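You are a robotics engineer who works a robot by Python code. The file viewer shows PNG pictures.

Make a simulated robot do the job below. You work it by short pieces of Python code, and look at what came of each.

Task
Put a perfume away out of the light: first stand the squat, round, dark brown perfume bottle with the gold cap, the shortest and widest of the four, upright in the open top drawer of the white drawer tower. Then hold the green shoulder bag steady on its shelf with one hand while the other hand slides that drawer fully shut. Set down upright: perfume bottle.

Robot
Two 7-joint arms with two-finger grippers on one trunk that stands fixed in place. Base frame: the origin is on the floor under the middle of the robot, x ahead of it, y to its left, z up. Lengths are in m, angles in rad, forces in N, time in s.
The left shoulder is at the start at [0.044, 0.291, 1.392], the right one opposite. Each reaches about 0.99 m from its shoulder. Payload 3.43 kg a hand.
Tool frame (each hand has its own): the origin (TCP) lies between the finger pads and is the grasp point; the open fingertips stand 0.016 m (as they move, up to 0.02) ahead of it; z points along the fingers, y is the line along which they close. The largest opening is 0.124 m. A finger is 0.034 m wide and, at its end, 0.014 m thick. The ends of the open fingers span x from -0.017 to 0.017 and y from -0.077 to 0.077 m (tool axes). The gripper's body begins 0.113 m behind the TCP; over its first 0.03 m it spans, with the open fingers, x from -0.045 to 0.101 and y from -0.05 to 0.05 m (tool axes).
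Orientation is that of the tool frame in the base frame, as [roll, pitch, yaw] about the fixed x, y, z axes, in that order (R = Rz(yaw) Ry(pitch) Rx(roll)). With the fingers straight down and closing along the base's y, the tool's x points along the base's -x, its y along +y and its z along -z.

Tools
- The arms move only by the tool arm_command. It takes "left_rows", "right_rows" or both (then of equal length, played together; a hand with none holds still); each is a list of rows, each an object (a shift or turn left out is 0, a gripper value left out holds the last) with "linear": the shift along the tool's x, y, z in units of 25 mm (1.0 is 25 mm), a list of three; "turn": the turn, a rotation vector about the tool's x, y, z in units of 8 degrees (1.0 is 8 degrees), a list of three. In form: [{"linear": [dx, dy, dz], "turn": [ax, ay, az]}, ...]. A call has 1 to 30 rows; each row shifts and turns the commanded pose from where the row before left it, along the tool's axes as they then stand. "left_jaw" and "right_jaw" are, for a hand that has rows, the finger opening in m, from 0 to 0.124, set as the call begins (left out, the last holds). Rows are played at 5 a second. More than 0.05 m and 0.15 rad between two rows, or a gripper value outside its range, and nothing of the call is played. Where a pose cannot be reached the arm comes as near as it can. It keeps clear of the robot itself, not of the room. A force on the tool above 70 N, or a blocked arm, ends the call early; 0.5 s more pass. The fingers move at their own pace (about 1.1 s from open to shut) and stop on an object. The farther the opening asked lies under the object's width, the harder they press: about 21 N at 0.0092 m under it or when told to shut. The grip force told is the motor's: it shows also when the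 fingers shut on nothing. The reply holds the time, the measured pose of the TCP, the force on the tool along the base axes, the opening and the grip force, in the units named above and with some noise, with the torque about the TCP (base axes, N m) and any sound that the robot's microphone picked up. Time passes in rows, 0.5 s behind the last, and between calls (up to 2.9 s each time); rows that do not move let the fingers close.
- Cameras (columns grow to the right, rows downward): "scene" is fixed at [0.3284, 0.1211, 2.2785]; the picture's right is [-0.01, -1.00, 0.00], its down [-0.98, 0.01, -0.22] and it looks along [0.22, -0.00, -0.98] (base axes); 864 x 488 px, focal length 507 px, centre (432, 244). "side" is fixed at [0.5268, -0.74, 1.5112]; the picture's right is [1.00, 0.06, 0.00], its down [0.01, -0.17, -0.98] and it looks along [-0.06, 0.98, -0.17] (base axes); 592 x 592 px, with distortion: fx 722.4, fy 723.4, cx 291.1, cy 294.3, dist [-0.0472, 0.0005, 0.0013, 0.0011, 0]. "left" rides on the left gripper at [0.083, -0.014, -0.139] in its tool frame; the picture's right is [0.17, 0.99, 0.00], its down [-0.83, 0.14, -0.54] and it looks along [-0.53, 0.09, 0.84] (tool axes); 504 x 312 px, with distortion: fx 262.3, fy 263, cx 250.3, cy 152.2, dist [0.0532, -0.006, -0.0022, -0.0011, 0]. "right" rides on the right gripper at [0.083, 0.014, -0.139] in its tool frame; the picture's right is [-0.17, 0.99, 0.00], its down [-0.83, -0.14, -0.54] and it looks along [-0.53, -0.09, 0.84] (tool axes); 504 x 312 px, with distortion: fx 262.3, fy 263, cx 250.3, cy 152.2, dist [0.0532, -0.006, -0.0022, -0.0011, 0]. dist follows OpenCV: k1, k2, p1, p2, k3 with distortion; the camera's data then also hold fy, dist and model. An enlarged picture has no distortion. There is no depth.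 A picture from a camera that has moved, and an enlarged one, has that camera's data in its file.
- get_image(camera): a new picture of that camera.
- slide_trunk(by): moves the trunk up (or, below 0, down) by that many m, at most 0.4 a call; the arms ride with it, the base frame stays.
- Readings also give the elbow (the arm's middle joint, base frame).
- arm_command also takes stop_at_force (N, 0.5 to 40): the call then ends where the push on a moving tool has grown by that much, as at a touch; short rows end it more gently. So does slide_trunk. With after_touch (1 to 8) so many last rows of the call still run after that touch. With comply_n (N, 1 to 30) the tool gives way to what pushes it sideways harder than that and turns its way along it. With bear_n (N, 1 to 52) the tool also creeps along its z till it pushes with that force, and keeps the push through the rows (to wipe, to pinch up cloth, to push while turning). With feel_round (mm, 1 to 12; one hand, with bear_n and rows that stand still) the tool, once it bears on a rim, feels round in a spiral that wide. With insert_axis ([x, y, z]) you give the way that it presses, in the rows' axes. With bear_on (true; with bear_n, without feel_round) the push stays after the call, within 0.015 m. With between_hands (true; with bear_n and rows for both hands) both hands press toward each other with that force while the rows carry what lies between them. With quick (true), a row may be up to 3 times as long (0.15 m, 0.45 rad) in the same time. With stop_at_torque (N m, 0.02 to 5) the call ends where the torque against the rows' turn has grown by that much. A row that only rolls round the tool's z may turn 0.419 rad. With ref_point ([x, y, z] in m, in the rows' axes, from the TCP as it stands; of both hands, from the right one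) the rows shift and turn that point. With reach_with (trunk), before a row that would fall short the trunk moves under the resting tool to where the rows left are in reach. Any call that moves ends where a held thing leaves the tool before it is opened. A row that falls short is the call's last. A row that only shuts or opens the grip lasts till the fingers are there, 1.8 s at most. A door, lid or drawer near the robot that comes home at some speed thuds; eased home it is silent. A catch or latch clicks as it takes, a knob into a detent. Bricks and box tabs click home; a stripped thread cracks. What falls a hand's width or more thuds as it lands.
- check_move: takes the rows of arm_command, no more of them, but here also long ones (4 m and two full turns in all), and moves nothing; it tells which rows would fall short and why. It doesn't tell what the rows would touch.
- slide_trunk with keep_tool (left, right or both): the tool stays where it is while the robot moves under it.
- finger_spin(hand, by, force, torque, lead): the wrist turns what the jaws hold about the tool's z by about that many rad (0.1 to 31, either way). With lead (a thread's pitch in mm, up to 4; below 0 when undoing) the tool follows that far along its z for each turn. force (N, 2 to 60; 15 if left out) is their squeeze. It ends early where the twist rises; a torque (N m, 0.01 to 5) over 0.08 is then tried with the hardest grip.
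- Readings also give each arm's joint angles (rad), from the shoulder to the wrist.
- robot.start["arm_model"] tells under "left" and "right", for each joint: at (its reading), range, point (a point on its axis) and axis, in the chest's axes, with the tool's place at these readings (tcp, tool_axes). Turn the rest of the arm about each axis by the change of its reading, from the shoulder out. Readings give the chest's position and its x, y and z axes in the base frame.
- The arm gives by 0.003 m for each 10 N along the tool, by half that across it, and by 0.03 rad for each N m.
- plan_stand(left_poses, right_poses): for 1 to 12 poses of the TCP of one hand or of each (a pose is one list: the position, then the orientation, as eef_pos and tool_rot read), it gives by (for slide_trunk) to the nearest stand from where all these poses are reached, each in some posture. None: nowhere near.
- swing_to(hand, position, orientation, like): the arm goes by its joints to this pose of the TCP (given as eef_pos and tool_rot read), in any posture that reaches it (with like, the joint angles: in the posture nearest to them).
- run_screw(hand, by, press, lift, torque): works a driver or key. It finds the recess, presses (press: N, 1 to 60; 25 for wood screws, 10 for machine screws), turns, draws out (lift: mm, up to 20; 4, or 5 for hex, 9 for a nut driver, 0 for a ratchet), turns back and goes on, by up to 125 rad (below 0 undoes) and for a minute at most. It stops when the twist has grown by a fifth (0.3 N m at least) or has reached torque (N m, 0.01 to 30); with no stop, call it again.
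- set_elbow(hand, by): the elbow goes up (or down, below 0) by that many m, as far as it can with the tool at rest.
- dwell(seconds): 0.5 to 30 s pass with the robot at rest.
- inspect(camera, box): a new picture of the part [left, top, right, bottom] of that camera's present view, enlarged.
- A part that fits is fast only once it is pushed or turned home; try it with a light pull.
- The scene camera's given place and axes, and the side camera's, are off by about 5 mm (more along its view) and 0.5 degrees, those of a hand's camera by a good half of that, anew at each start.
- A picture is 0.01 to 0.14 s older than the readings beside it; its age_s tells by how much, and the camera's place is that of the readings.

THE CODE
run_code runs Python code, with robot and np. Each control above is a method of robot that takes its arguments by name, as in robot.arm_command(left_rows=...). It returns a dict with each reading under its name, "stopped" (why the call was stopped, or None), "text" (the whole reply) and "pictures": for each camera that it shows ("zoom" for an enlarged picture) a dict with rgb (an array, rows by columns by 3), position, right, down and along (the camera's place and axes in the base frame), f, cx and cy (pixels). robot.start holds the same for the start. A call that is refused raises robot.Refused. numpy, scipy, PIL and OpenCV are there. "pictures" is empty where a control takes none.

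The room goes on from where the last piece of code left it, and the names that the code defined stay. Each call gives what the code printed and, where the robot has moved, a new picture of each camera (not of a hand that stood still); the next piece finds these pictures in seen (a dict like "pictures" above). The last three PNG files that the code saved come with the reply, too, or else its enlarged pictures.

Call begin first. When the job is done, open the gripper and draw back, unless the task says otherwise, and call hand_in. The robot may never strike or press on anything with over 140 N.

Request:
begin()

```text
The code runs in /workdir/runs/start0.
clock: 0.0
left_eef_pos: [0.4029, 0.3173, 1.4279]
left_tool_rot: [-3.14, 0.002, 3.141]
left_ft_force: [0.6, -0.1, 0.2]
left_moment: [-0.03, -0.02, 0.0]
left_grip_width: 0.1239
left_gripper_force: 0.0
left_joint angles: [0.023, 2.56, 0.848, 1.901, -1.461, 0.976, 2.545]
left_elbow: [0.1567, 0.4809, 1.7089]
right_eef_pos: [0.3537, -0.0057, 1.4274]
right_tool_rot: [3.141, 0.001, 3.141]
right_ft_force: [-1.4, -0.4, -0.7]
right_moment: [-0.02, -0.01, 0.03]
right_grip_width: 0.1242
right_gripper_force: 0.1
right_joint angles: [2.96, 0.07, -1.778, 1.716, -1.237, 1.052, -2.997]
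right_elbow: [0.2294, -0.2871, 1.7293]
trunk travel left (down, up): [-0.538, 0.053]
chest position: [0.0257, 0.0002, 1.3985]
chest axes: [[0.9544, -0.0002, -0.2984], [0.0002, 1.0, 0.0], [0.2984, -0.0001, 0.9544]]
at 0 s; pictures: scene, right, left, side
```

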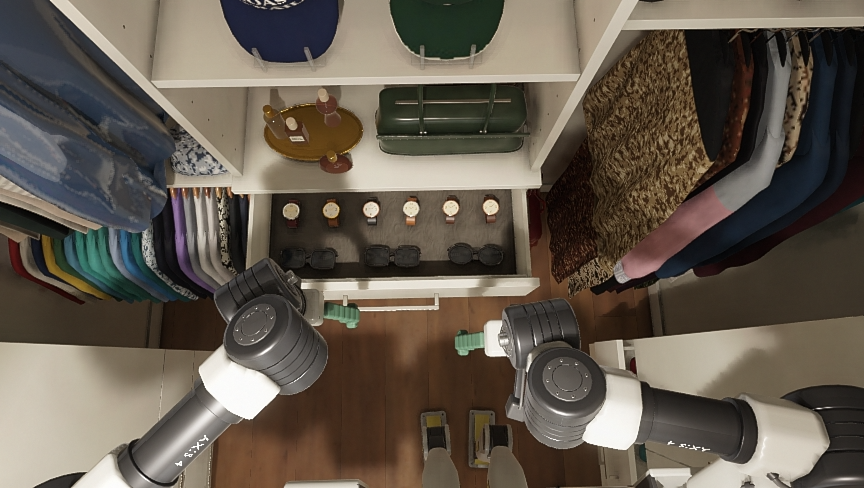

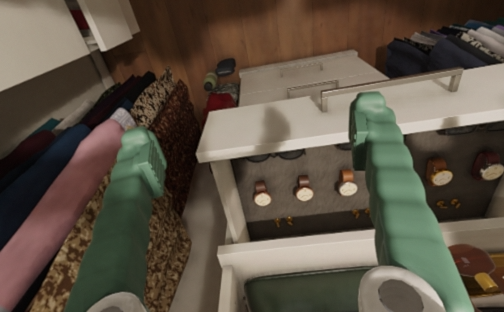

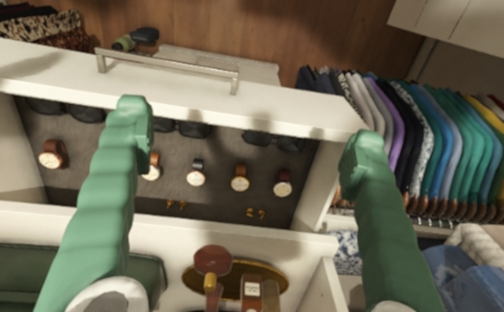

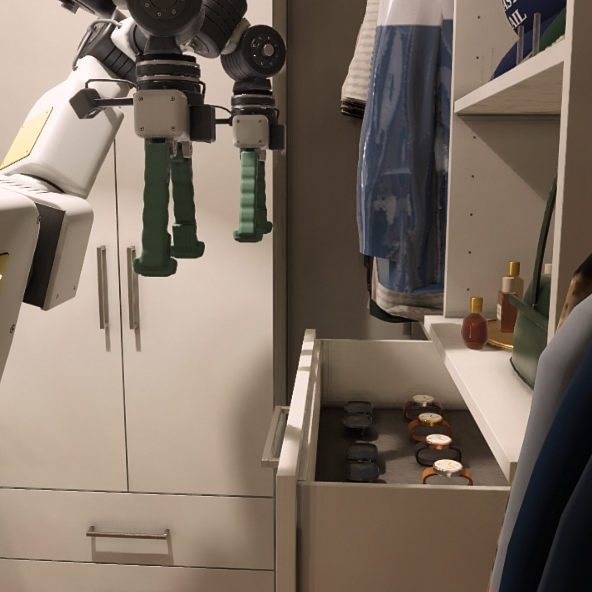

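```python
import numpy as np, cv2
from PIL import Image
print(robot.start.keys())
for k,v in robot.start['pictures'].items():
    print(k,{a:b for a,b in v.items() if a!='rgb'})
print(robot.start['arm_model'])
r=robot.inspect(camera='scene',box=[240,70,400,190]); z1=r['pictures']['zoom']
print({a:b for a,b in z1.items() if a!='rgb'}, z1['rgb'].shape)
r=robot.inspect(camera='side',box=[420,230,570,380]); z2=r['pictures']['zoom']
r=robot.inspect(camera='scene',box=[225,60,565,320]); z3=r['pictures']['zoom']
```

```text
dict_keys(['stopped', 'text', 'clock', 'left_eef_pos', 'left_tool_rot', 'left_ft_force', 'left_moment', 'left_grip_width', 'left_gripper_force', 'left_joint angles', 'left_elbow', 'right_eef_pos', 'right_tool_rot', 'right_ft_force', 'right_moment', 'right_grip_width', 'right_gripper_force', 'right_joint angles', 'right_elbow', 'trunk travel left (down, up)', 'chest position', 'chest axes', 'pictures', 'arm_model'])
scene {'position': array([0.3284, 0.1211, 2.2785]), 'right': array([-0.0072, -1.    ,  0.    ]), 'down': array([-0.9757,  0.007 , -0.219 ]), 'along': array([ 0.219 , -0.0016, -0.9757]), 'f': 507.0, 'cx': 432.0, 'cy': 244.0, 'age_s': 0.038}
right {'position': array([0.2713, 0.0098, 1.5678]), 'right': array([ 1.660e-01,  9.861e-01, -4.000e-04]), 'down': array([ 0.8306, -0.1396,  0.5391]), 'along': array([ 0.5316, -0.0897, -0.8423]), 'f': 262.3, 'cx': 250.3, 'cy': 152.2, 'fy': 263.0, 'dist': array([ 0.0532, -0.006 , -0.0022, -0.0011,  0.    ]), 'model': 'radial', 'age_s': 0.031}
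left {'position': array([0.3185, 0.3028, 1.5669]), 'right': array([-0.1647,  0.9863, -0.0018]), 'down': array([0.83  , 0.1397, 0.5398]), 'along': array([ 0.5327,  0.0874, -0.8418]), 'f': 262.3, 'cx': 250.3, 'cy': 152.2, 'fy': 263.0, 'dist': array([ 0.0532, -0.006 , -0.0022, -0.0011,  0.    ]), 'model': 'radial', 'age_s': 0.037}
side {'position': array([ 0.5268, -0.74  ,  1.5112]), 'right': array([0.9981, 0.0615, 0.    ]), 'down': array([ 0.0107, -0.1732, -0.9848]), 'along': array([-0.0606,  0.983 , -0.1735]), 'f': 722.4, 'cx': 291.1, 'cy': 294.3, 'fy': 723.4, 'dist': array([-0.0472,  0.0005,  0.0013,  0.0011,  0.    ]), 'model': 'radial', 'age_s': 0.029}
{'left': {'at': [0.02251, 2.56005, 0.84788, 1.90014, -1.45997, 0.97599, 2.54452], 'range': [[-1.15192, 2.96706], [-0.40143, 2.56563], [-2.56563, 2.56563], [0.03491, 2.51327], [-1.46608, 1.46608], [-2.00713, 2.00713], [-3.00197, 3.00197]], 'point': [[0.02, 0.216, 0.0], [0.02, 0.291, 0.0], [0.0178, 0.3544, 0.0964], [0.0337, 0.4822, 0.3352], [0.2113, 0.2806, 0.4017], [0.2773, 0.3178, 0.3752], [0.2938, 0.3177, 0.3228]], 'axis': [[0.0, -1.0, 0.0], [0.9997, 0.0, 0.0224], [0.0187, -0.5493, -0.8354], [0.7578, 0.5528, -0.3465], [-0.1932, -0.3171, -0.9285], [-0.5356, 0.827, -0.171], [-0.3006, 0.0026, 0.9538]], 'slides': [False, False, False, False, False, False, False], 'tcp': [0.3509, 0.3172, 0.1415], 'tool_axes': [[-0.9538, 0.0001, -0.3006], [0.0009, 1.0, -0.0024], [0.3006, -0.0026, -0.9538]]}, 'right': {'at': [2.96008, 0.06999, -1.77867, 1.71548, -1.23744, 1.05191, -2.99708], 'range': [[-1.15192, 2.96706], [-0.40143, 2.56563], [-2.56563, 2.56563], [0.03491, 2.51327], [-1.46608, 1.46608], [-2.00713, 2.00713], [-3.00197, 3.00197]], 'point': [[0.02, -0.2161, 0.0], [0.02, -0.291, 0.0], [0.0408, -0.299, 0.1133], [0.0962, -0.2865, 0.3785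], [0.1544, -0.0159, 0.3791], [0.2321, -0.0059, 0.3617], [0.2485, -0.0059, 0.3092]], 'axis': [[0.0, -1.0, 0.0], [0.9836, 0.0, -0.1806], [0.1802, -0.07, 0.9811], [-0.9598, 0.2059, 0.1909], [0.2093, 0.0715, 0.9752], [-0.1373, 0.9896, -0.0431], [0.2983, -0.0002, -0.9545]], 'slides': [False, False, False, False, False, False, False], 'tcp': [0.3052, -0.0059, 0.1279], 'tool_axes': [[-0.9545, 0.0001, -0.2983], [0.0001, 1.0, -0.0001], [0.2983, -0.0002, -0.9545]]}}
{'position': array([0.3284, 0.1211, 2.2785]), 'right': array([-0.0072, -1.    ,  0.    ]), 'down': array([-0.9757,  0.007 , -0.219 ]), 'along': array([ 0.219 , -0.0016, -0.9757]), 'f': 2061.6, 'cx': 887.5, 'cy': 707.6, 'age_s': 0.038} (488, 864, 3)
at 0 s; pictures: 002_zoom.png, 003_zoom.png, 004_zoom.png
```

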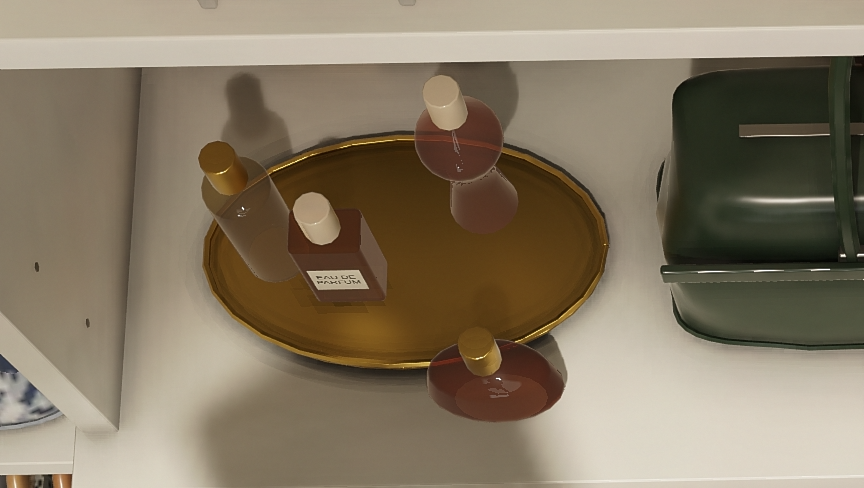

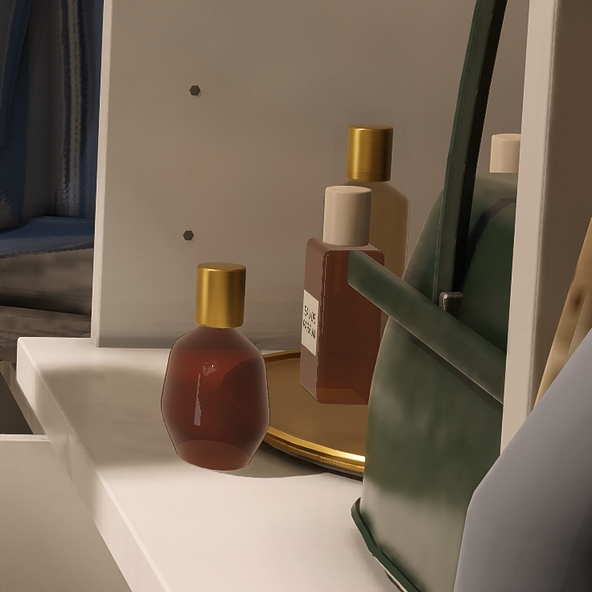

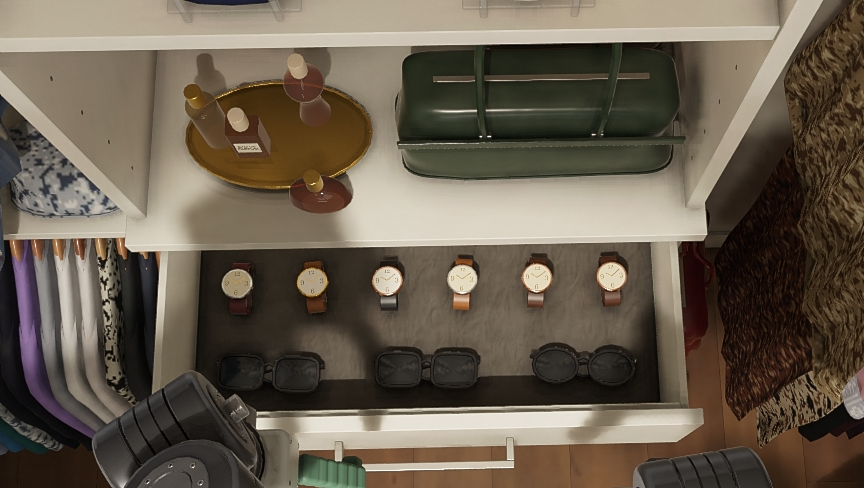

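```python
from scipy.spatial.transform import Rotation as Rot
def ray(c,u,v):
    if 'dist' in c:
        K=np.array([[c['f'],0,c['cx']],[0,c.get('fy',c['f']),c['cy']],[0,0,1]])
        x,y=cv2.undistortPoints(np.array([[[u,v]]],float),K,np.array(c['dist'],float))[0,0]
    else:
        x=(u-c['cx'])/c['f'];y=(v-c['cy'])/c.get('fy',c['f'])
    d=c['along']+x*c['right']+y*c['down']
    return np.array(c['position']),d/np.linalg.norm(d)
def tri(*obs):
    A=np.zeros((3,3));b=np.zeros(3);rs=[]
    for c,u,v in obs:
        p,d=ray(c,u,v);M=np.eye(3)-np.outer(d,d);A+=M;b+=M@p;rs.append((p,M))
    X=np.linalg.solve(A,b)
    return X.round(4),[round(float(np.linalg.norm(M@(X-p))),4) for p,M in rs]
def onp(c,u,v,ax,val):
    p,d=ray(c,u,v);return (p+d*(val-p[ax])/d[ax]).round(4)
def proj(c,X):
    d=np.array(X)-c['position'];q=np.array([d@c['right'],d@c['down'],d@c['along']])
    K=np.array([[c['f'],0,c['cx']],[0,c.get('fy',c['f']),c['cy']],[0,0,1]])
    return cv2.projectPoints(q[None],np.zeros(3),np.zeros(3),K,np.array(c.get('dist',np.zeros(5)),float))[0][0,0].round(1)
P0=robot.start['pictures']
print('cap top',tri((z1,476,342),(z2,221,265)))
print('cap top w left',tri((z1,476,342),(z2,221,265),(P0['left'],210,285)))
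print('rect cap',tri((z1,311,208),(z2,348,188)))
print('tall cap',tri((z1,217,157),(z2,370,127)))
print('shelf corner L',tri((z3,125,245),(z2,18,338)))
print('shelf corner R',tri((z3,706,235),(P0['side'],513,462)))
print('drawer front L top', tri((P0['scene'],537,285),(P0['side'],279,475)))
print('watch R', tri((z3,611,271),(P0['side'],448,465)))
print('watch 3', tri((z3,536,274),(P0['side'],438,439)))
print('watch L', tri((z3,237,283),(P0['side'],423,398)))
r=robot.inspect(camera='side',box=[250,310,540,592]); z4=r['pictures']['zoom']
r=robot.inspect(camera='left',box=[100,120,350,312]); z5=r['pictures']['zoom']
r=robot.inspect(camera='side',box=[330,0,592,400]); z6=r['pictures']['zoom']
```

```text
cap top (array([0.7329, 0.3219, 1.3219]), [0.0025, 0.0025])
cap top w left (array([0.731 , 0.3134, 1.3247]), [0.0082, 0.0026, 0.0073])
rect cap (array([0.7973, 0.4023, 1.3394]), [0.003, 0.003])
tall cap (array([0.8149, 0.4436, 1.3589]), [0.003, 0.003])
shelf corner L (array([0.6847, 0.5475, 1.2463]), [0.0041, 0.0041])
shelf corner R (array([ 0.6881, -0.1147,  1.2488]), [0.0014, 0.0014])
drawer front L top (array([ 0.4756, -0.0997,  1.2246]), [0.0002, 0.0002])
watch R (array([ 0.6536, -0.0103,  1.2021]), [0.0052, 0.0052])
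watch 3 (array([0.6538, 0.0778, 1.1965]), [0.0037, 0.0037])
watch L (array([0.675 , 0.4529, 1.1227]), [0.0038, 0.0038])
at 0 s; pictures: 005_zoom.png, 006_zoom.png, 007_zoom.png
```

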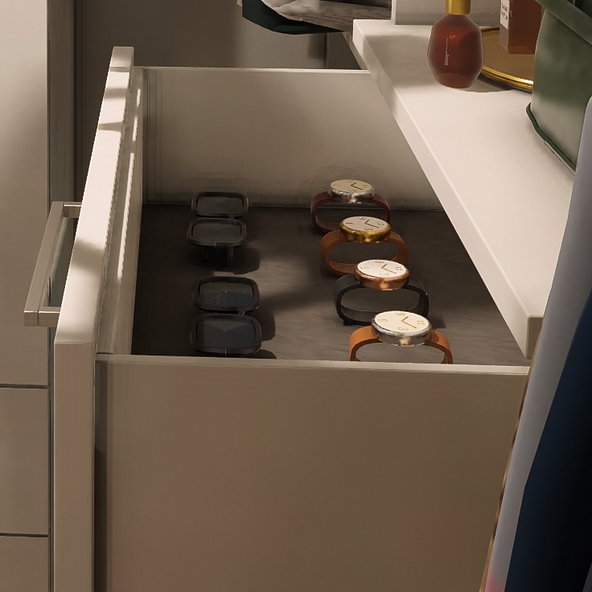

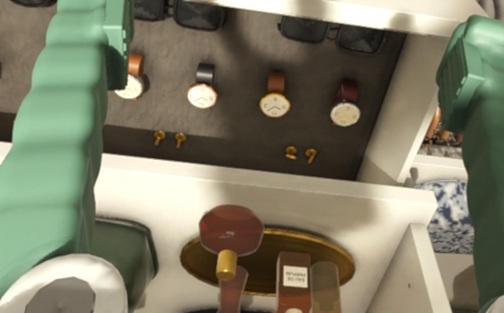

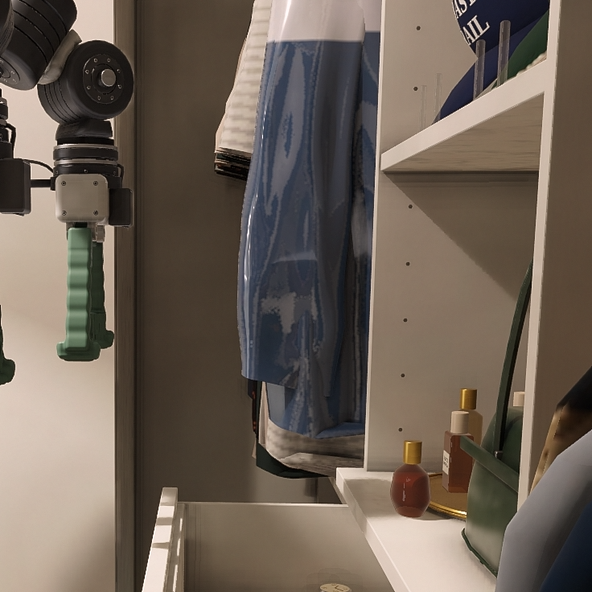

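```python
for a,b in [((237,283),(351,187)),((312,281),(366,225)),((387,279),(382,269)),((462,277),(401,323))]:
    print('watch',tri((z3,*a),(z4,*b)))
print('watch l', tri((z3,237,283),(z4,351,187),(z5,345,113)), tri((z3,387,279),(z4,382,269),(z5,202,96)))
print('front top R outer',tri((z3,703,424),(z4,56,341)))
print('front top R inner',tri((z3,702,409),(z4,94,342)))
print('handle R outer',tri((z3,514,467),(z4,24,311)))
print('handle L outer',onp(z4,52,203,2,1.17))
print('shelf up front L', tri((P0['scene'],152,81),(z6,383,153)))
print('side panel L bottom front',tri((z3,146,217),(z2,99,346)))
print('bottle bottom centre', onp(z2,215,456,1,0.32), onp(z2,215,456,2,1.247))
for u,v in [(162,400),(270,400),(197,265),(246,265),(220,327),(215,470),(175,450),(255,450)]:
    print(u,v,onp(z2,u,v,1,0.32))
for u,v in [(427,380),(566,380),(496,421),(496,339)]:
    print(u,v,onp(z1,u,v,2,1.275))
# floor
for u,v in [(143,205),(440,211)]:
    print('floor far',onp(z4,u,v,1,0.51))
for zz in [1.10,1.11,1.12]:
  print(zz,[onp(z3,u,v,2,zz) for u,v in [(200,252),(196,372),(652,243),(660,400)]])
print('rim',[onp(z3,u,v,2,1.215) for u,v in [(160,252),(153,385),(676,243),(688,402)]])
```

```text
watch (array([0.6755, 0.4532, 1.1217]), [0.004, 0.004])
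watch (array([0.6765, 0.3582, 1.1222]), [0.0033, 0.0033])
watch (array([0.6769, 0.2632, 1.1234]), [0.0021, 0.0021])
watch (array([0.6774, 0.1684, 1.1236]), [0.0007, 0.0007])
watch l (array([0.675 , 0.4417, 1.1276]), [0.011, 0.0029, 0.0092]) (array([0.6755, 0.2535, 1.1303]), [0.0093, 0.003, 0.0081])
front top R outer (array([ 0.474 , -0.1041,  1.2268]), [0.0007, 0.0007])
front top R inner (array([ 0.4912, -0.1039,  1.2267]), [0.0011, 0.0011])
handle R outer (array([0.4359, 0.1057, 1.152 ]), [0.0018, 0.0018])
handle L outer [0.4424 0.2582 1.17  ]
shelf up front L (array([0.7229, 0.5203, 1.62  ]), [0.0036, 0.0036])
side panel L bottom front (array([0.7182, 0.5256, 1.2474]), [0.0044, 0.0044])
bottle bottom centre [0.7359 0.32   1.2491] [0.7376 0.3285 1.247 ]
162 400 [0.7151 0.32   1.2707]
270 400 [0.7556 0.32   1.2713]
197 265 [0.726 0.32  1.323]
246 265 [0.7442 0.32   1.3232]
220 327 [0.7356 0.32   1.2993]
215 470 [0.7362 0.32   1.2436]
175 450 [0.7208 0.32   1.2512]
255 450 [0.7509 0.32   1.2517]
427 380 [0.729  0.3564 1.275 ]
566 380 [0.7285 0.2845 1.275 ]
496 421 [0.7063 0.32   1.275 ]
496 339 [0.7514 0.3215 1.275 ]
floor far [0.5028 0.51   1.0838]
floor far [0.7651 0.51   1.0838]
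1.1 [array([0.72  , 0.5095, 1.1   ]), array([0.5613, 0.5047, 1.1   ]), array([ 0.728 , -0.0777,  1.1   ]), array([ 0.5214, -0.0791,  1.1   ])]
1.11 [array([0.7167, 0.5062, 1.11  ]), array([0.5593, 0.5014, 1.11  ]), array([ 0.7246, -0.076 ,  1.11  ]), array([ 0.5197, -0.0774,  1.11  ])]
1.12 [array([0.7133, 0.5029, 1.12  ]), array([0.5574, 0.4982, 1.12  ]), array([ 0.7212, -0.0743,  1.12  ]), array([ 0.5181, -0.0757,  1.12  ])]
rim [array([0.6821, 0.5185, 1.215 ]), array([0.5239, 0.5151, 1.215 ]), array([ 0.6888, -0.0865,  1.215 ]), array([ 0.5   , -0.0911,  1.215 ])]
at 0 s; pictures: none, as the robot has not moved
```

```python
S=dict(robot.start)
def upd(r):
    for k,v in r.items():
        if k not in('pictures',): S[k]=v
    return r
def pose(h):
    return np.array(S[h+'_eef_pos'],float),Rot.from_euler('xyz',S[h+'_tool_rot']).as_matrix()
def mkrows(p0,R0,p1,R1,step=0.02,astep=0.1,n=None):
    rv=Rot.from_matrix(R0.T@R1).as_rotvec()
    if n is None: n=max(1,int(np.ceil(np.linalg.norm(p1-p0)/step)),int(np.ceil(np.linalg.norm(rv)/astep)))
    rows=[];R=R0.copy()
    for i in range(n):
        rows.append({'linear':list(map(float,R.T@((p1-p0)/n)/0.025)),'turn':list(map(float,np.degrees(rv/n)/8))})
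        R=R@Rot.from_rotvec(rv/n).as_matrix()
    return rows
def show(h):
    print(h,'t',S['clock'],'pos',S[h+'_eef_pos'],'rot',S[h+'_tool_rot'],'F',S[h+'_ft_force'],'M',S[h+'_moment'],'w',S[h+'_grip_width'],'gf',S[h+'_gripper_force'],'\n   q',S[h+'_joint angles'],'elbow',S[h+'_elbow'],'stopped',S['stopped'])
def move(h,p=None,R=None,step=0.02,astep=0.1,jaw=None,dp=None,**kw):
    p0,R0=pose(h)
    p1=p0 if p is None else np.array(p,float)
    if dp is not None: p1=p1+np.array(dp)
    R1=R0 if R is None else R
    rows=mkrows(p0,R0,p1,R1,step,astep)
    while rows:
        a={h+'_rows':rows[:30]};rows=rows[30:]
        if jaw is not None:a[h+'_jaw']=jaw
        r=upd(robot.arm_command(**a,**kw))
        if r['stopped']:break
    show(h);return r
def Rt(tilt,yaw=0):
    t=np.radians(tilt);z=np.array([np.sin(t),0,-np.cos(t)]);x=np.array([np.cos(t),0,np.sin(t)])
    return Rot.from_euler('z',yaw,degrees=True).as_matrix()@np.c_[x,np.cross(z,x),z]
def P6(p,R): return list(map(float,p))+list(map(float,Rot.from_matrix(R).as_euler('xyz')))
R25=Rt(25)
print(robot.plan_stand(left_poses=[P6([0.734,0.32,1.28],R25),P6([0.61,0.3,1.12],R25),P6([0.61,0.3,1.36],R25)])['text'])
p0,R0=pose('left')
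for sgn in (1,-1):
    Ra=R0@Rot.from_rotvec([0,0,sgn*np.pi/2]).as_matrix()
    pa=np.array([0.47,0.31,1.42])
    Ra=Rot.from_euler('y',-12,degrees=True).as_matrix()@Ra
    rows=mkrows(p0,R0,pa,Ra,n=5)+mkrows(pa,Ra,np.array([0.58,0.31,1.38]),R25,n=5)
    print(sgn,robot.check_move(left_rows=rows)['text'])
print('glasses',[onp(z3,u,v,2,1.11) for u,v in [(218,372),(326,372),(270,352),(270,392),(375,368),(481,368),(428,348),(428,388),(531,365),(638,365)]])
print('watch front',[onp(z3,u,v,2,1.10) for u,v in [(239,316),(316,314),(389,311),(462,310),(536,308),(610,306)]])
```

```text
by: 0.0
1 every row is in reach
-1 left hand would fall short: row 2, 3, 4, 5, 6, 7, 8, 9, 10 (row 2: joint 5, 7 at its end (1 is at the shoulder); short by 0.008 m and 0.192 rad; another posture of the arm reaches the last pose; with reach_with the robot looks for a place from which the rows are in reach)
glasses [array([0.5591, 0.4739, 1.11  ]), array([0.5582, 0.3388, 1.11  ]), array([0.5843, 0.41  , 1.11  ]), array([0.5333, 0.4077, 1.11  ]), array([0.5628, 0.2776, 1.11  ]), array([0.5619, 0.1449, 1.11  ]), array([0.588 , 0.2115, 1.11  ]), array([0.5369, 0.211 , 1.11  ]), array([0.5652, 0.0823, 1.11  ]), array([ 0.5643, -0.0518,  1.11  ])]
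watch front [array([0.6338, 0.4543, 1.1   ]), array([0.6358, 0.356 , 1.1   ]), array([0.6391, 0.2627, 1.1   ]), array([0.6397, 0.1693, 1.1   ]), array([0.6417, 0.0745, 1.1   ]), array([ 0.6437, -0.0204,  1.1   ])]
at 0 s; pictures: scene, side
```

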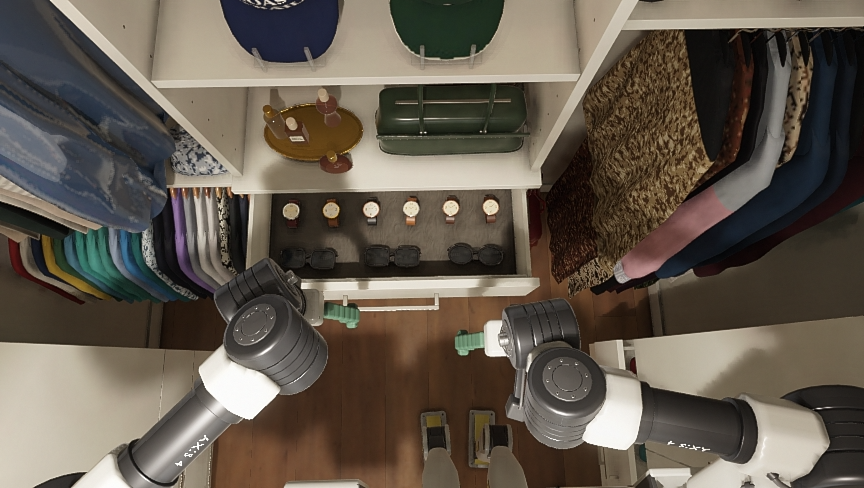

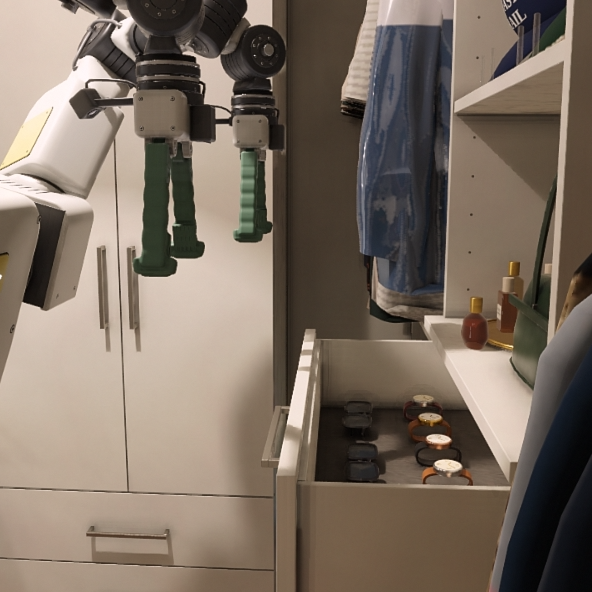

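```python
p0,R0=pose('left')
Ra=Rot.from_euler('y',-12,degrees=True).as_matrix()@R0@Rot.from_rotvec([0,0,np.pi/2]).as_matrix()
move('left',[0.47,0.31,1.42],Ra,astep=0.12)
r=move('left',[0.59,0.31,1.37],R25,astep=0.12)
```

```text
left t 3.2 pos [0.4704, 0.3116, 1.4213] rot [2.934, 0.001, 1.567] F [-0.8, -0.3, 0.5] M [-0.02, 0.0, 0.01] w 0.1239 gf 0.0 
   q [-0.016, 2.546, 0.848, 1.899, -1.29, 0.759, 1.094] elbow [0.1688, 0.4856, 1.6998] stopped None
left t 6.6 pos [0.5902, 0.3074, 1.3693] rot [3.137, -0.439, 0.004] F [-0.5, 1.1, -0.6] M [-0.03, -0.03, -0.01] w 0.1239 gf 0.1 
   q [-0.257, 2.524, 0.902, 1.824, -1.152, 0.367, -0.438] elbow [0.2381, 0.4947, 1.6586] stopped None
at 7 s; pictures: scene, left, side
```

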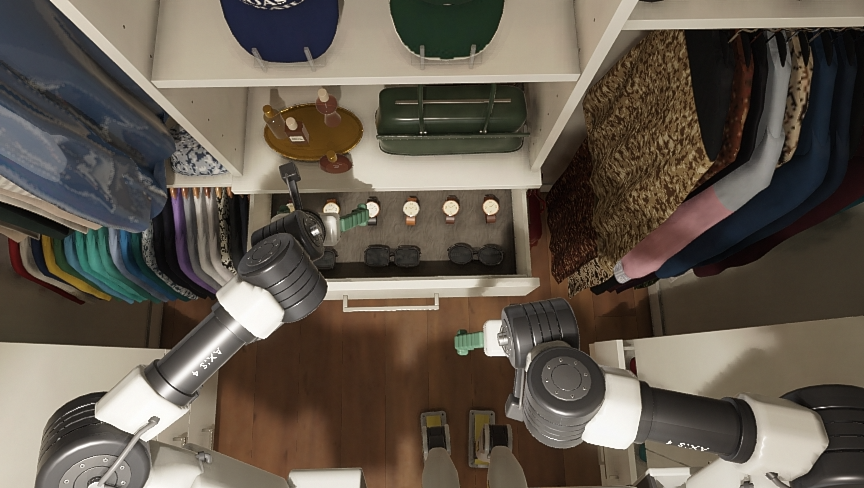

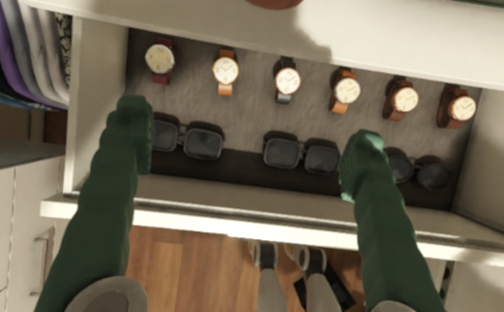

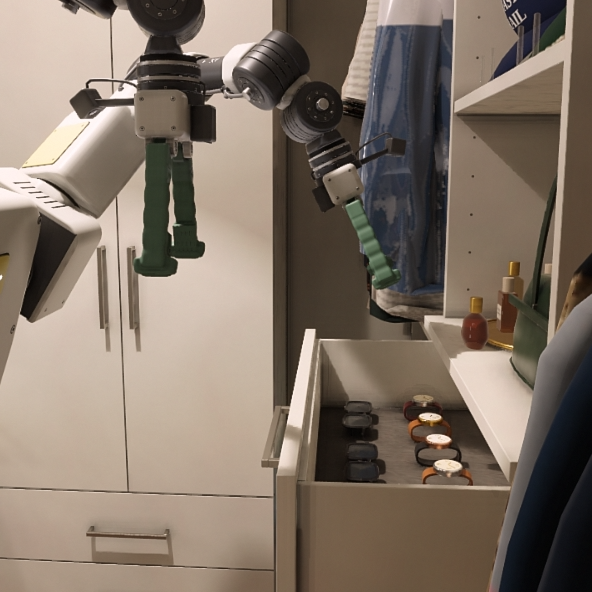

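```python
A=seen['left']
za=robot.inspect(camera='left',box=[130,30,370,190])['pictures']['zoom']
r=move('left',[0.69,0.315,1.375],R25)
B=r['pictures']['left']
zb=robot.inspect(camera='left',box=[150,0,390,150])['pictures']['zoom']
```

```text
left t 8.4 pos [0.6735, 0.318, 1.3749] rot [3.14, -0.444, 0.004] F [-0.3, -0.5, -0.4] M [0.03, 0.01, 0.01] w 0.1239 gf 0.1 
   q [-0.62, 2.557, 1.318, 1.393, -1.463, 0.194, -0.771] elbow [0.3219, 0.4784, 1.5881] stopped None
Traceback (most recent call last):
  File "code6", line 5, in <module>
    B=r['pictures']['left']
      ~~~~~~~~~~~~~^^^^^^^^
KeyError: 'left'
at 8 s; pictures: scene, left, side, 015_zoom.png
```

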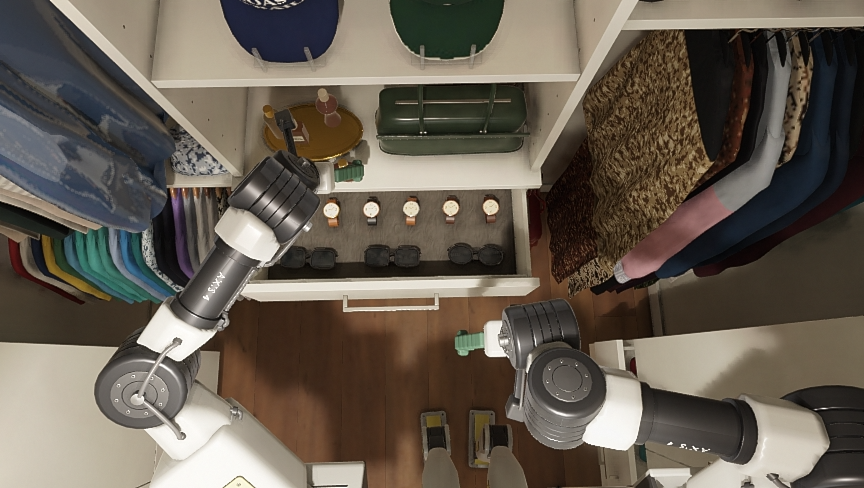

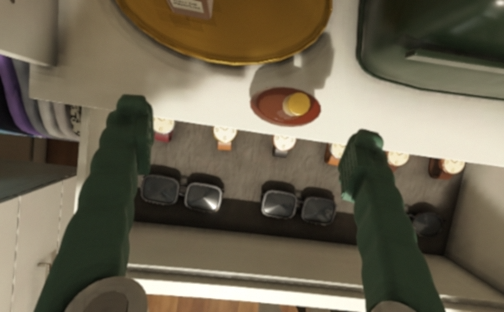

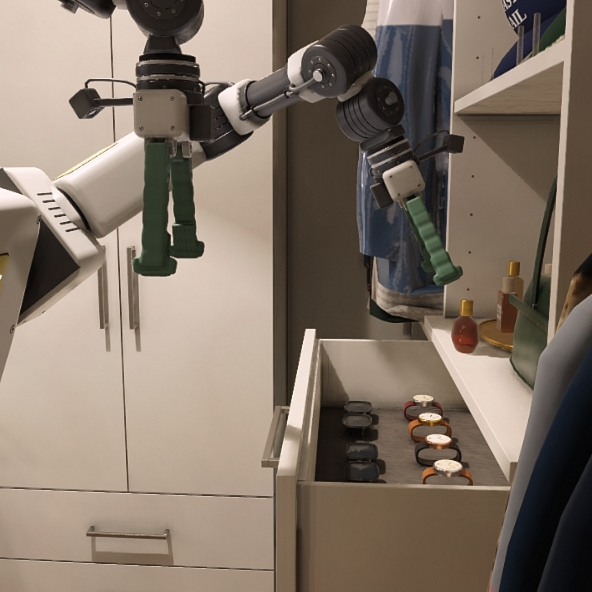

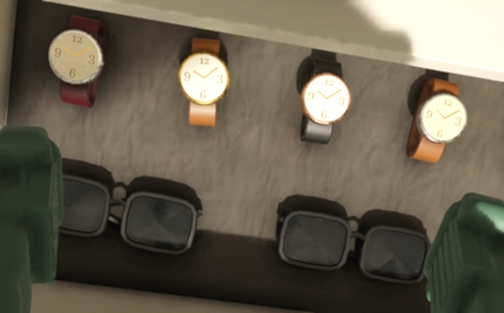

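```python
print(r['text'])
B=seen['left']
zb=robot.inspect(camera='left',box=[220,50,360,150])['pictures']['zoom']
zs=robot.inspect(camera='side',box=[400,230,550,380])['pictures']['zoom']
r=upd(robot.dwell(seconds=1.0));print(r['text'])
zs2=robot.inspect(camera='side',box=[400,230,550,380])['pictures']['zoom']
```

```text
clock: 8.4
left_eef_pos: [0.6735, 0.318, 1.3749]
left_tool_rot: [3.14, -0.444, 0.004]
left_ft_force: [-0.3, -0.5, -0.4]
left_moment: [0.03, 0.01, 0.01]
left_grip_width: 0.1239
left_gripper_force: 0.1
left_joint angles: [-0.62, 2.557, 1.318, 1.393, -1.463, 0.194, -0.771]
left_elbow: [0.3219, 0.4784, 1.5881]
left hand out of reach, approached as far as the arm can: row 6 (row 6: joint 2, 5 at its end (1 is at the shoulder); short by 0.014 m and 0.0 rad)
right_eef_pos: [0.3535, -0.0056, 1.4275]
right_tool_rot: [3.141, 0.001, 3.141]
right_ft_force: [-0.2, 0.1, 0.2]
right_moment: [0.02, 0.0, 0.02]
right_grip_width: 0.1242
right_gripper_force: 0.1
right_joint angles: [2.962, 0.07, -1.778, 1.716, -1.237, 1.052, -2.997]
right_elbow: [0.2319, -0.2867, 1.7323]
left joints allow a turn about the tool's z of: [2.269, -3.665]
trunk travel left (down, up): [-0.538, 0.053]
chest position: [0.0257, 0.0003, 1.3982]
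chest axes: [[0.9542, 0.0, -0.2991], [0.0, 1.0, -0.0001], [0.2991, 0.0001, 0.9542]]
clock: 9.4
left_eef_pos: [0.6738, 0.318, 1.3745]
left_tool_rot: [3.14, -0.444, 0.004]
left_ft_force: [0.0, -0.3, 0.7]
left_mean force: [0.26, -0.17, 0.18]
left_moment: [0.02, 0.02, 0.02]
left_grip_width: 0.1239
left_gripper_force: 0.1
left_joint angles: [-0.618, 2.557, 1.316, 1.393, -1.463, 0.194, -0.771]
left_elbow: [0.3219, 0.4784, 1.5881]
right_eef_pos: [0.3536, -0.0057, 1.4274]
right_tool_rot: [3.141, 0.001, 3.141]
right_ft_force: [-0.7, 0.0, 0.3]
right_mean force: [0.01, 0.21, -0.22]
right_moment: [0.0, 0.02, -0.02]
right_grip_width: 0.1242
right_gripper_force: 0.0
right_joint angles: [2.962, 0.07, -1.778, 1.716, -1.237, 1.052, -2.997]
right_elbow: [0.2319, -0.2867, 1.7323]
trunk travel left (down, up): [-0.538, 0.053]
chest position: [0.0258, 0.0002, 1.3982]
chest axes: [[0.9542, 0.0, -0.2992], [0.0, 1.0, 0.0], [0.2992, 0.0, 0.9542]]
at 9 s; pictures: scene, side, 018_zoom.png, 019_zoom.png, 021_zoom.png
```

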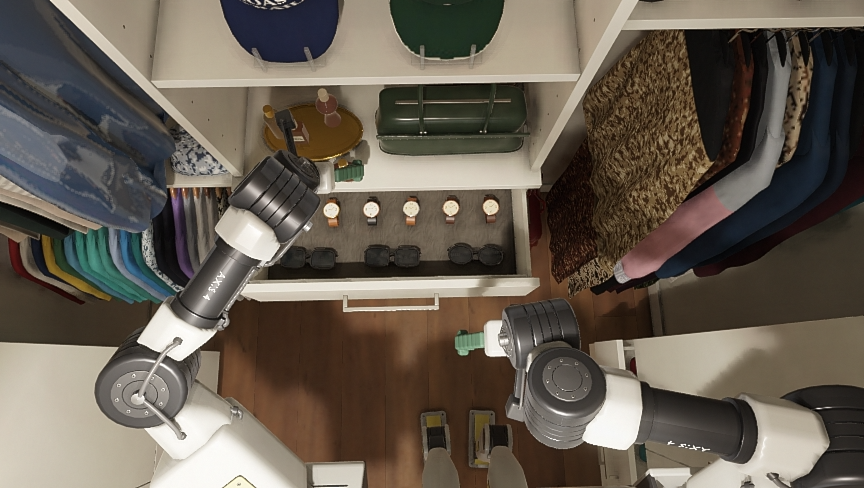

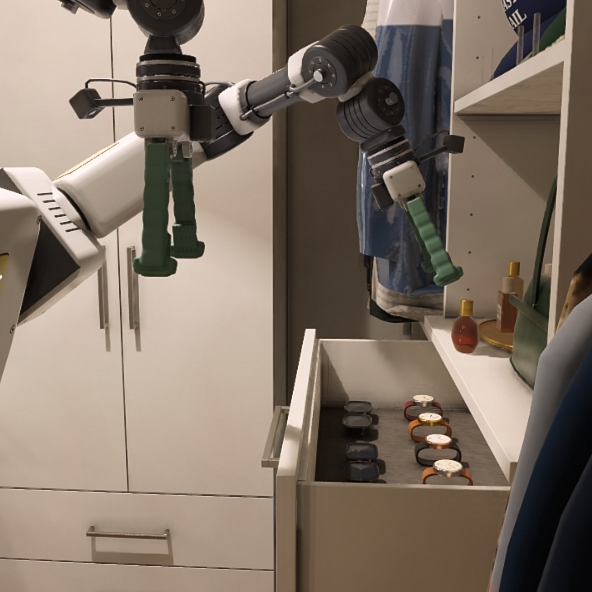

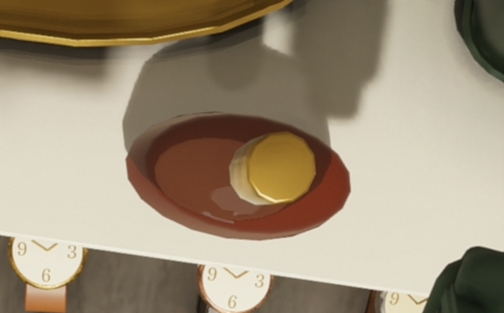

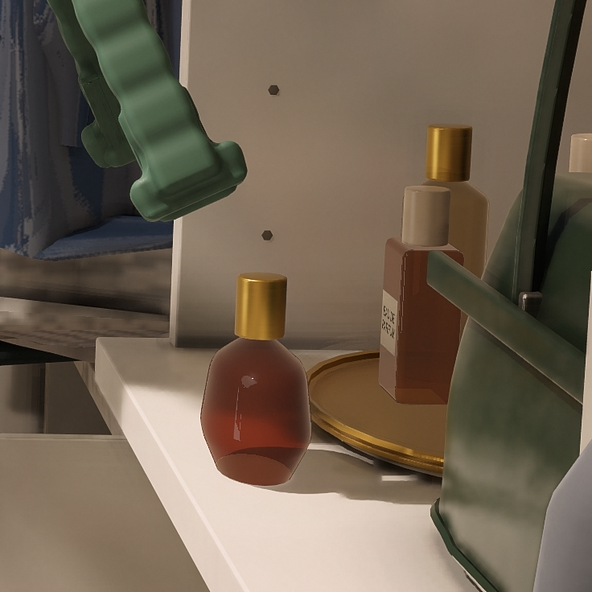

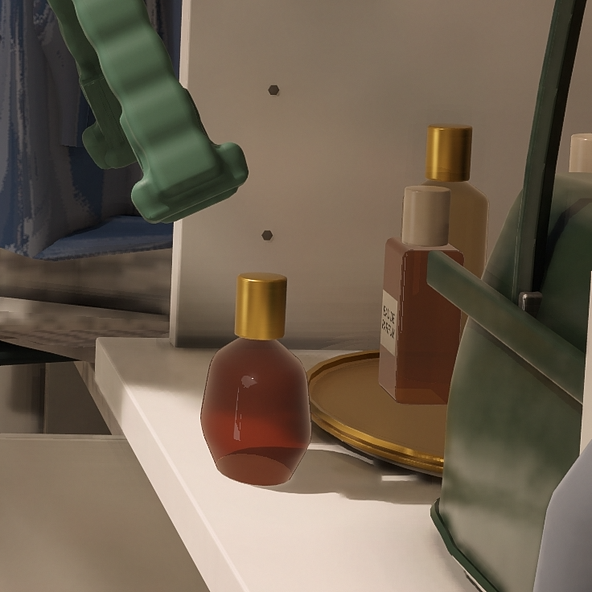

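```python
print('cap',tri((zb,281,167),(zs2,262,276)))
print('body ends',onp(zb,127,162,2,1.272),onp(zb,351,188,2,1.272),onp(zb,232,112,2,1.272),onp(zb,250,239,2,1.272))
print('shelf edge',onp(zb,0,235,2,1.247),onp(zb,430,291,2,1.247))
from scipy.optimize import least_squares
AM=robot.start['arm_model']
def fk(h,q,chest=None):
    m=AM[h];Rc=np.eye(3);tc=np.zeros(3);pts=[]
    for i in range(7):
        p=np.array(m['point'][i]);a=np.array(m['axis'][i]);a=a/np.linalg.norm(a)
        pts.append(Rc@p+tc)
        Ri=Rot.from_rotvec(a*(q[i]-m['at'][i])).as_matrix()
        tc=Rc@(p-Ri@p)+tc;Rc=Rc@Ri
    tcp=Rc@np.array(m['tcp'])+tc;T=Rc@np.array(m['tool_axes']).T
    cp,C=(np.array(S['chest position']),np.array(S['chest axes']).T) if chest is None else chest
    return cp+C@tcp,C@T,np.array([cp+C@p for p in pts])
p,R,pts=fk('left',S['left_joint angles']);print(p,Rot.from_matrix(R).as_euler('xyz'),pts.round(3))
def ik(h,p,R,q0,w=0.002,chest=None):
    lo,hi=np.array(AM[h]['range']).T
    def f(q):
        a,b,_=fk(h,q,chest)
        return np.r_[a-p,0.3*Rot.from_matrix(R.T@b).as_rotvec(),w*(q-q0)]
    s=least_squares(f,np.clip(q0,lo+1e-3,hi-1e-3),bounds=(lo,hi))
    return s.x,np.linalg.norm(s.fun[:6]),np.min(np.r_[s.x-lo,hi-s.x])
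rng=np.random.default_rng(0)
lo,hi=np.array(AM['left']['range']).T
for tgt in ([0.717,0.29,1.28],[0.61,0.30,1.115]):
    out=[]
    for i in range(40):
        q,e,m=ik('left',np.array(tgt),R25,rng.uniform(lo,hi),w=0.0005)
        if e<0.002: out.append((m,q))
    out.sort(key=lambda a:-a[0]);print(tgt)
    for m,q in out[:12]: print(round(m,2),q.round(2),fk('left',q)[2][3].round(2))
```

```text
cap (array([0.7104, 0.2778, 1.326 ]), [0.0029, 0.0029])
body ends [0.7062 0.314  1.272 ] [0.7093 0.241  1.272 ] [0.7268 0.2835 1.272 ] [0.6882 0.271  1.272 ]
shelf edge [0.6765 0.3522 1.247 ] [0.6795 0.1966 1.247 ]
[0.67424908 0.31866463 1.37491195] [ 3.13951613e+00 -4.42660068e-01  2.98408188e-03] [[0.045 0.216 1.392]
 [0.045 0.291 1.392]
 [0.122 0.355 1.45 ]
 [0.319 0.478 1.59 ]
 [0.526 0.308 1.663]
 [0.569 0.319 1.596]
 [0.593 0.319 1.547]]
[0.717, 0.29, 1.28]
0.02 [ 2.25  0.54 -1.66  1.31 -1.44 -0.02 -0.79] [0.37 0.46 1.52]
0.0 [ 2.23  0.54 -1.62  1.3  -1.47 -0.05 -0.8 ] [0.37 0.46 1.51]
0.0 [ 2.68 -0.33  2.57  1.48  0.73  0.42  0.42] [0.32 0.18 1.64]
0.0 [ 2.23  0.54 -1.62  1.3  -1.47 -0.05 -0.8 ] [0.37 0.46 1.51]
0.0 [ 2.23  0.54 -1.62  1.3  -1.47 -0.05 -0.8 ] [0.37 0.46 1.51]
0.0 [ 2.23  0.54 -1.62  1.3  -1.47 -0.05 -0.8 ] [0.37 0.46 1.51]
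0.0 [ 2.23  0.54 -1.62  1.3  -1.47 -0.05 -0.8 ] [0.37 0.46 1.51]
0.0 [ 2.23  0.54 -1.62  1.3  -1.47 -0.05 -0.8 ] [0.37 0.46 1.51]
0.0 [ 2.23  0.54 -1.62  1.3  -1.47 -0.05 -0.8 ] [0.37 0.46 1.51]
0.0 [ 2.68  0.33 -2.57  1.48 -0.72  0.42 -0.41] [0.32 0.4  1.64]
0.0 [ 2.61 -0.4   2.39  1.45  0.9   0.35  0.52] [0.33 0.16 1.62]
[0.61, 0.3, 1.115]
0.42 [ 2.28  0.71 -2.1   1.91 -1.05 -0.2  -0.42] [0.34 0.52 1.5 ]
0.39 [ 2.33  0.69 -2.18  1.92 -1.   -0.18 -0.4 ] [0.33 0.52 1.51]
0.27 [ 2.13  0.76 -1.88  1.9  -1.2  -0.26 -0.47] [0.34 0.54 1.46]
0.24 [ 2.1   0.77 -1.83  1.89 -1.23 -0.27 -0.48] [0.34 0.54 1.45]
0.23 [ 2.1   0.77 -1.82  1.89 -1.23 -0.27 -0.48] [0.34 0.54 1.45]
0.2 [ 2.44  0.62 -2.37  1.93 -0.85 -0.14 -0.35] [0.33 0.5  1.55]
0.19 [ 2.05  0.78 -1.75  1.89 -1.28 -0.29 -0.49] [0.34 0.54 1.44]
0.15 [-1.    2.38  1.26  1.9  -1.19 -0.25 -0.47] [0.34 0.53 1.46]
0.0 [-0.66  2.56  0.69  1.94 -0.78 -0.12 -0.33] [0.33 0.48 1.56]
0.0 [-0.66  2.57  0.69  1.94 -0.78 -0.12 -0.33] [0.33 0.48 1.56]
0.0 [-0.66  2.57  0.69  1.94 -0.78 -0.12 -0.33] [0.33 0.48 1.56]
0.0 [ 2.54  0.51 -2.57  1.94 -0.68 -0.09 -0.29] [0.33 0.46 1.58]
at 9 s; pictures: none, as the robot has not moved
```

```python
def chk(h,wps):
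    p0,R0=pose(h);rows=[]
    for p,R in wps:
        p=np.array(p,float);rows+=mkrows(p0,R0,p,R,n=2);p0,R0=p,R
    return robot.check_move(**{h+'_rows':rows})['text']
for t in (20,22,25):
    Rg=Rt(t,2)
    print(t,chk('left',[([0.65,0.278,1.36],Rg),([0.68,0.278,1.34],Rg),([0.708,0.278,1.278],Rg),([0.708,0.278,1.295],Rg),([0.61,0.30,1.30],Rg),([0.61,0.30,1.115],Rg)]))
    for dz in (0,0.05):
        ch=(np.array(S['chest position'])+[0,0,dz],np.array(S['chest axes']).T)
        for tgt in ([0.68,0.278,1.34],[0.708,0.278,1.278],[0.708,0.278,1.295]):
            q,e,m=ik('left',np.array(tgt),Rg,np.array(S['left_joint angles']),w=0.0005,chest=ch);print('  ',dz,tgt,q.round(2),round(e,4),round(m,2))
```

```text
20 left hand would fall short: row 1, 2, 3, 4, 5, 6, 7, 8, 9 (row 1: joint 2, 5 at its end (1 is at the shoulder); short by 0.02 m and 0.052 rad; another posture of the arm reaches the last pose; with reach_with the robot looks for a place from which the rows are in reach)
   0 [0.68, 0.278, 1.34] [-0.71  2.57  1.39  1.44 -1.47  0.16 -0.68] 0.0256 0.0
   0 [0.708, 0.278, 1.278] [-0.9   2.57  1.51  1.38 -1.47  0.01 -0.73] 0.0262 0.0
   0 [0.708, 0.278, 1.295] [-0.86  2.57  1.49  1.38 -1.47  0.04 -0.73] 0.0292 0.0
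   0.05 [0.68, 0.278, 1.34] [-0.82  2.57  1.43  1.45 -1.47  0.08 -0.66] 0.0152 0.0
   0.05 [0.708, 0.278, 1.278] [-1.01  2.57  1.55  1.39 -1.45 -0.07 -0.73] 0.0191 0.0
   0.05 [0.708, 0.278, 1.295] [-0.97  2.57  1.54  1.38 -1.46 -0.05 -0.73] 0.0212 0.0
22 left hand would fall short: row 1, 2, 3, 4, 5, 6, 7, 8, 9 (row 1: joint 2, 5 at its end (1 is at the shoulder); short by 0.013 m and 0.017 rad; another posture of the arm reaches the last pose; with reach_with the robot looks for a place from which the rows are in reach)
   0 [0.68, 0.278, 1.34] [-0.72  2.57  1.4   1.45 -1.47  0.13 -0.66] 0.0199 0.0
   0 [0.708, 0.278, 1.278] [-0.91  2.57  1.52  1.39 -1.47 -0.02 -0.72] 0.0206 0.0
   0 [0.708, 0.278, 1.295] [-0.87  2.57  1.51  1.39 -1.47  0.01 -0.72] 0.0236 0.0
   0.05 [0.68, 0.278, 1.34] [-0.83  2.57  1.44  1.47 -1.47  0.05 -0.64] 0.0098 0.0
   0.05 [0.708, 0.278, 1.278] [-1.01  2.57  1.55  1.4  -1.44 -0.1  -0.72] 0.0137 0.0
   0.05 [0.708, 0.278, 1.295] [-0.98  2.57  1.55  1.4  -1.46 -0.08 -0.72] 0.0158 0.0
25 left hand would fall short: row 2, 3, 4, 5, 6, 7, 8, 9 (row 2: joint 2, 5 at its end (1 is at the shoulder); short by 0.025 m and 0.017 rad; another posture of the arm reaches the last pose; with reach_with the robot looks for a place from which the rows are in reach)
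   0 [0.68, 0.278, 1.34] [-0.73  2.57  1.42  1.48 -1.47  0.08 -0.64] 0.0117 0.0
   0 [0.708, 0.278, 1.278] [-0.92  2.57  1.55  1.42 -1.47 -0.08 -0.7 ] 0.0125 0.0
   0 [0.708, 0.278, 1.295] [-0.89  2.57  1.53  1.41 -1.47 -0.05 -0.7 ] 0.0153 0.0
   0.05 [0.68, 0.278, 1.34] [-0.84  2.57  1.46  1.5  -1.47 -0.01 -0.62] 0.002 0.0
   0.05 [0.708, 0.278, 1.278] [-1.02  2.57  1.56  1.43 -1.43 -0.15 -0.69] 0.0058 0.0
   0.05 [0.708, 0.278, 1.295] [-0.98  2.57  1.55  1.43 -1.45 -0.12 -0.69] 0.0079 0.0
at 9 s; pictures: scene, side
```

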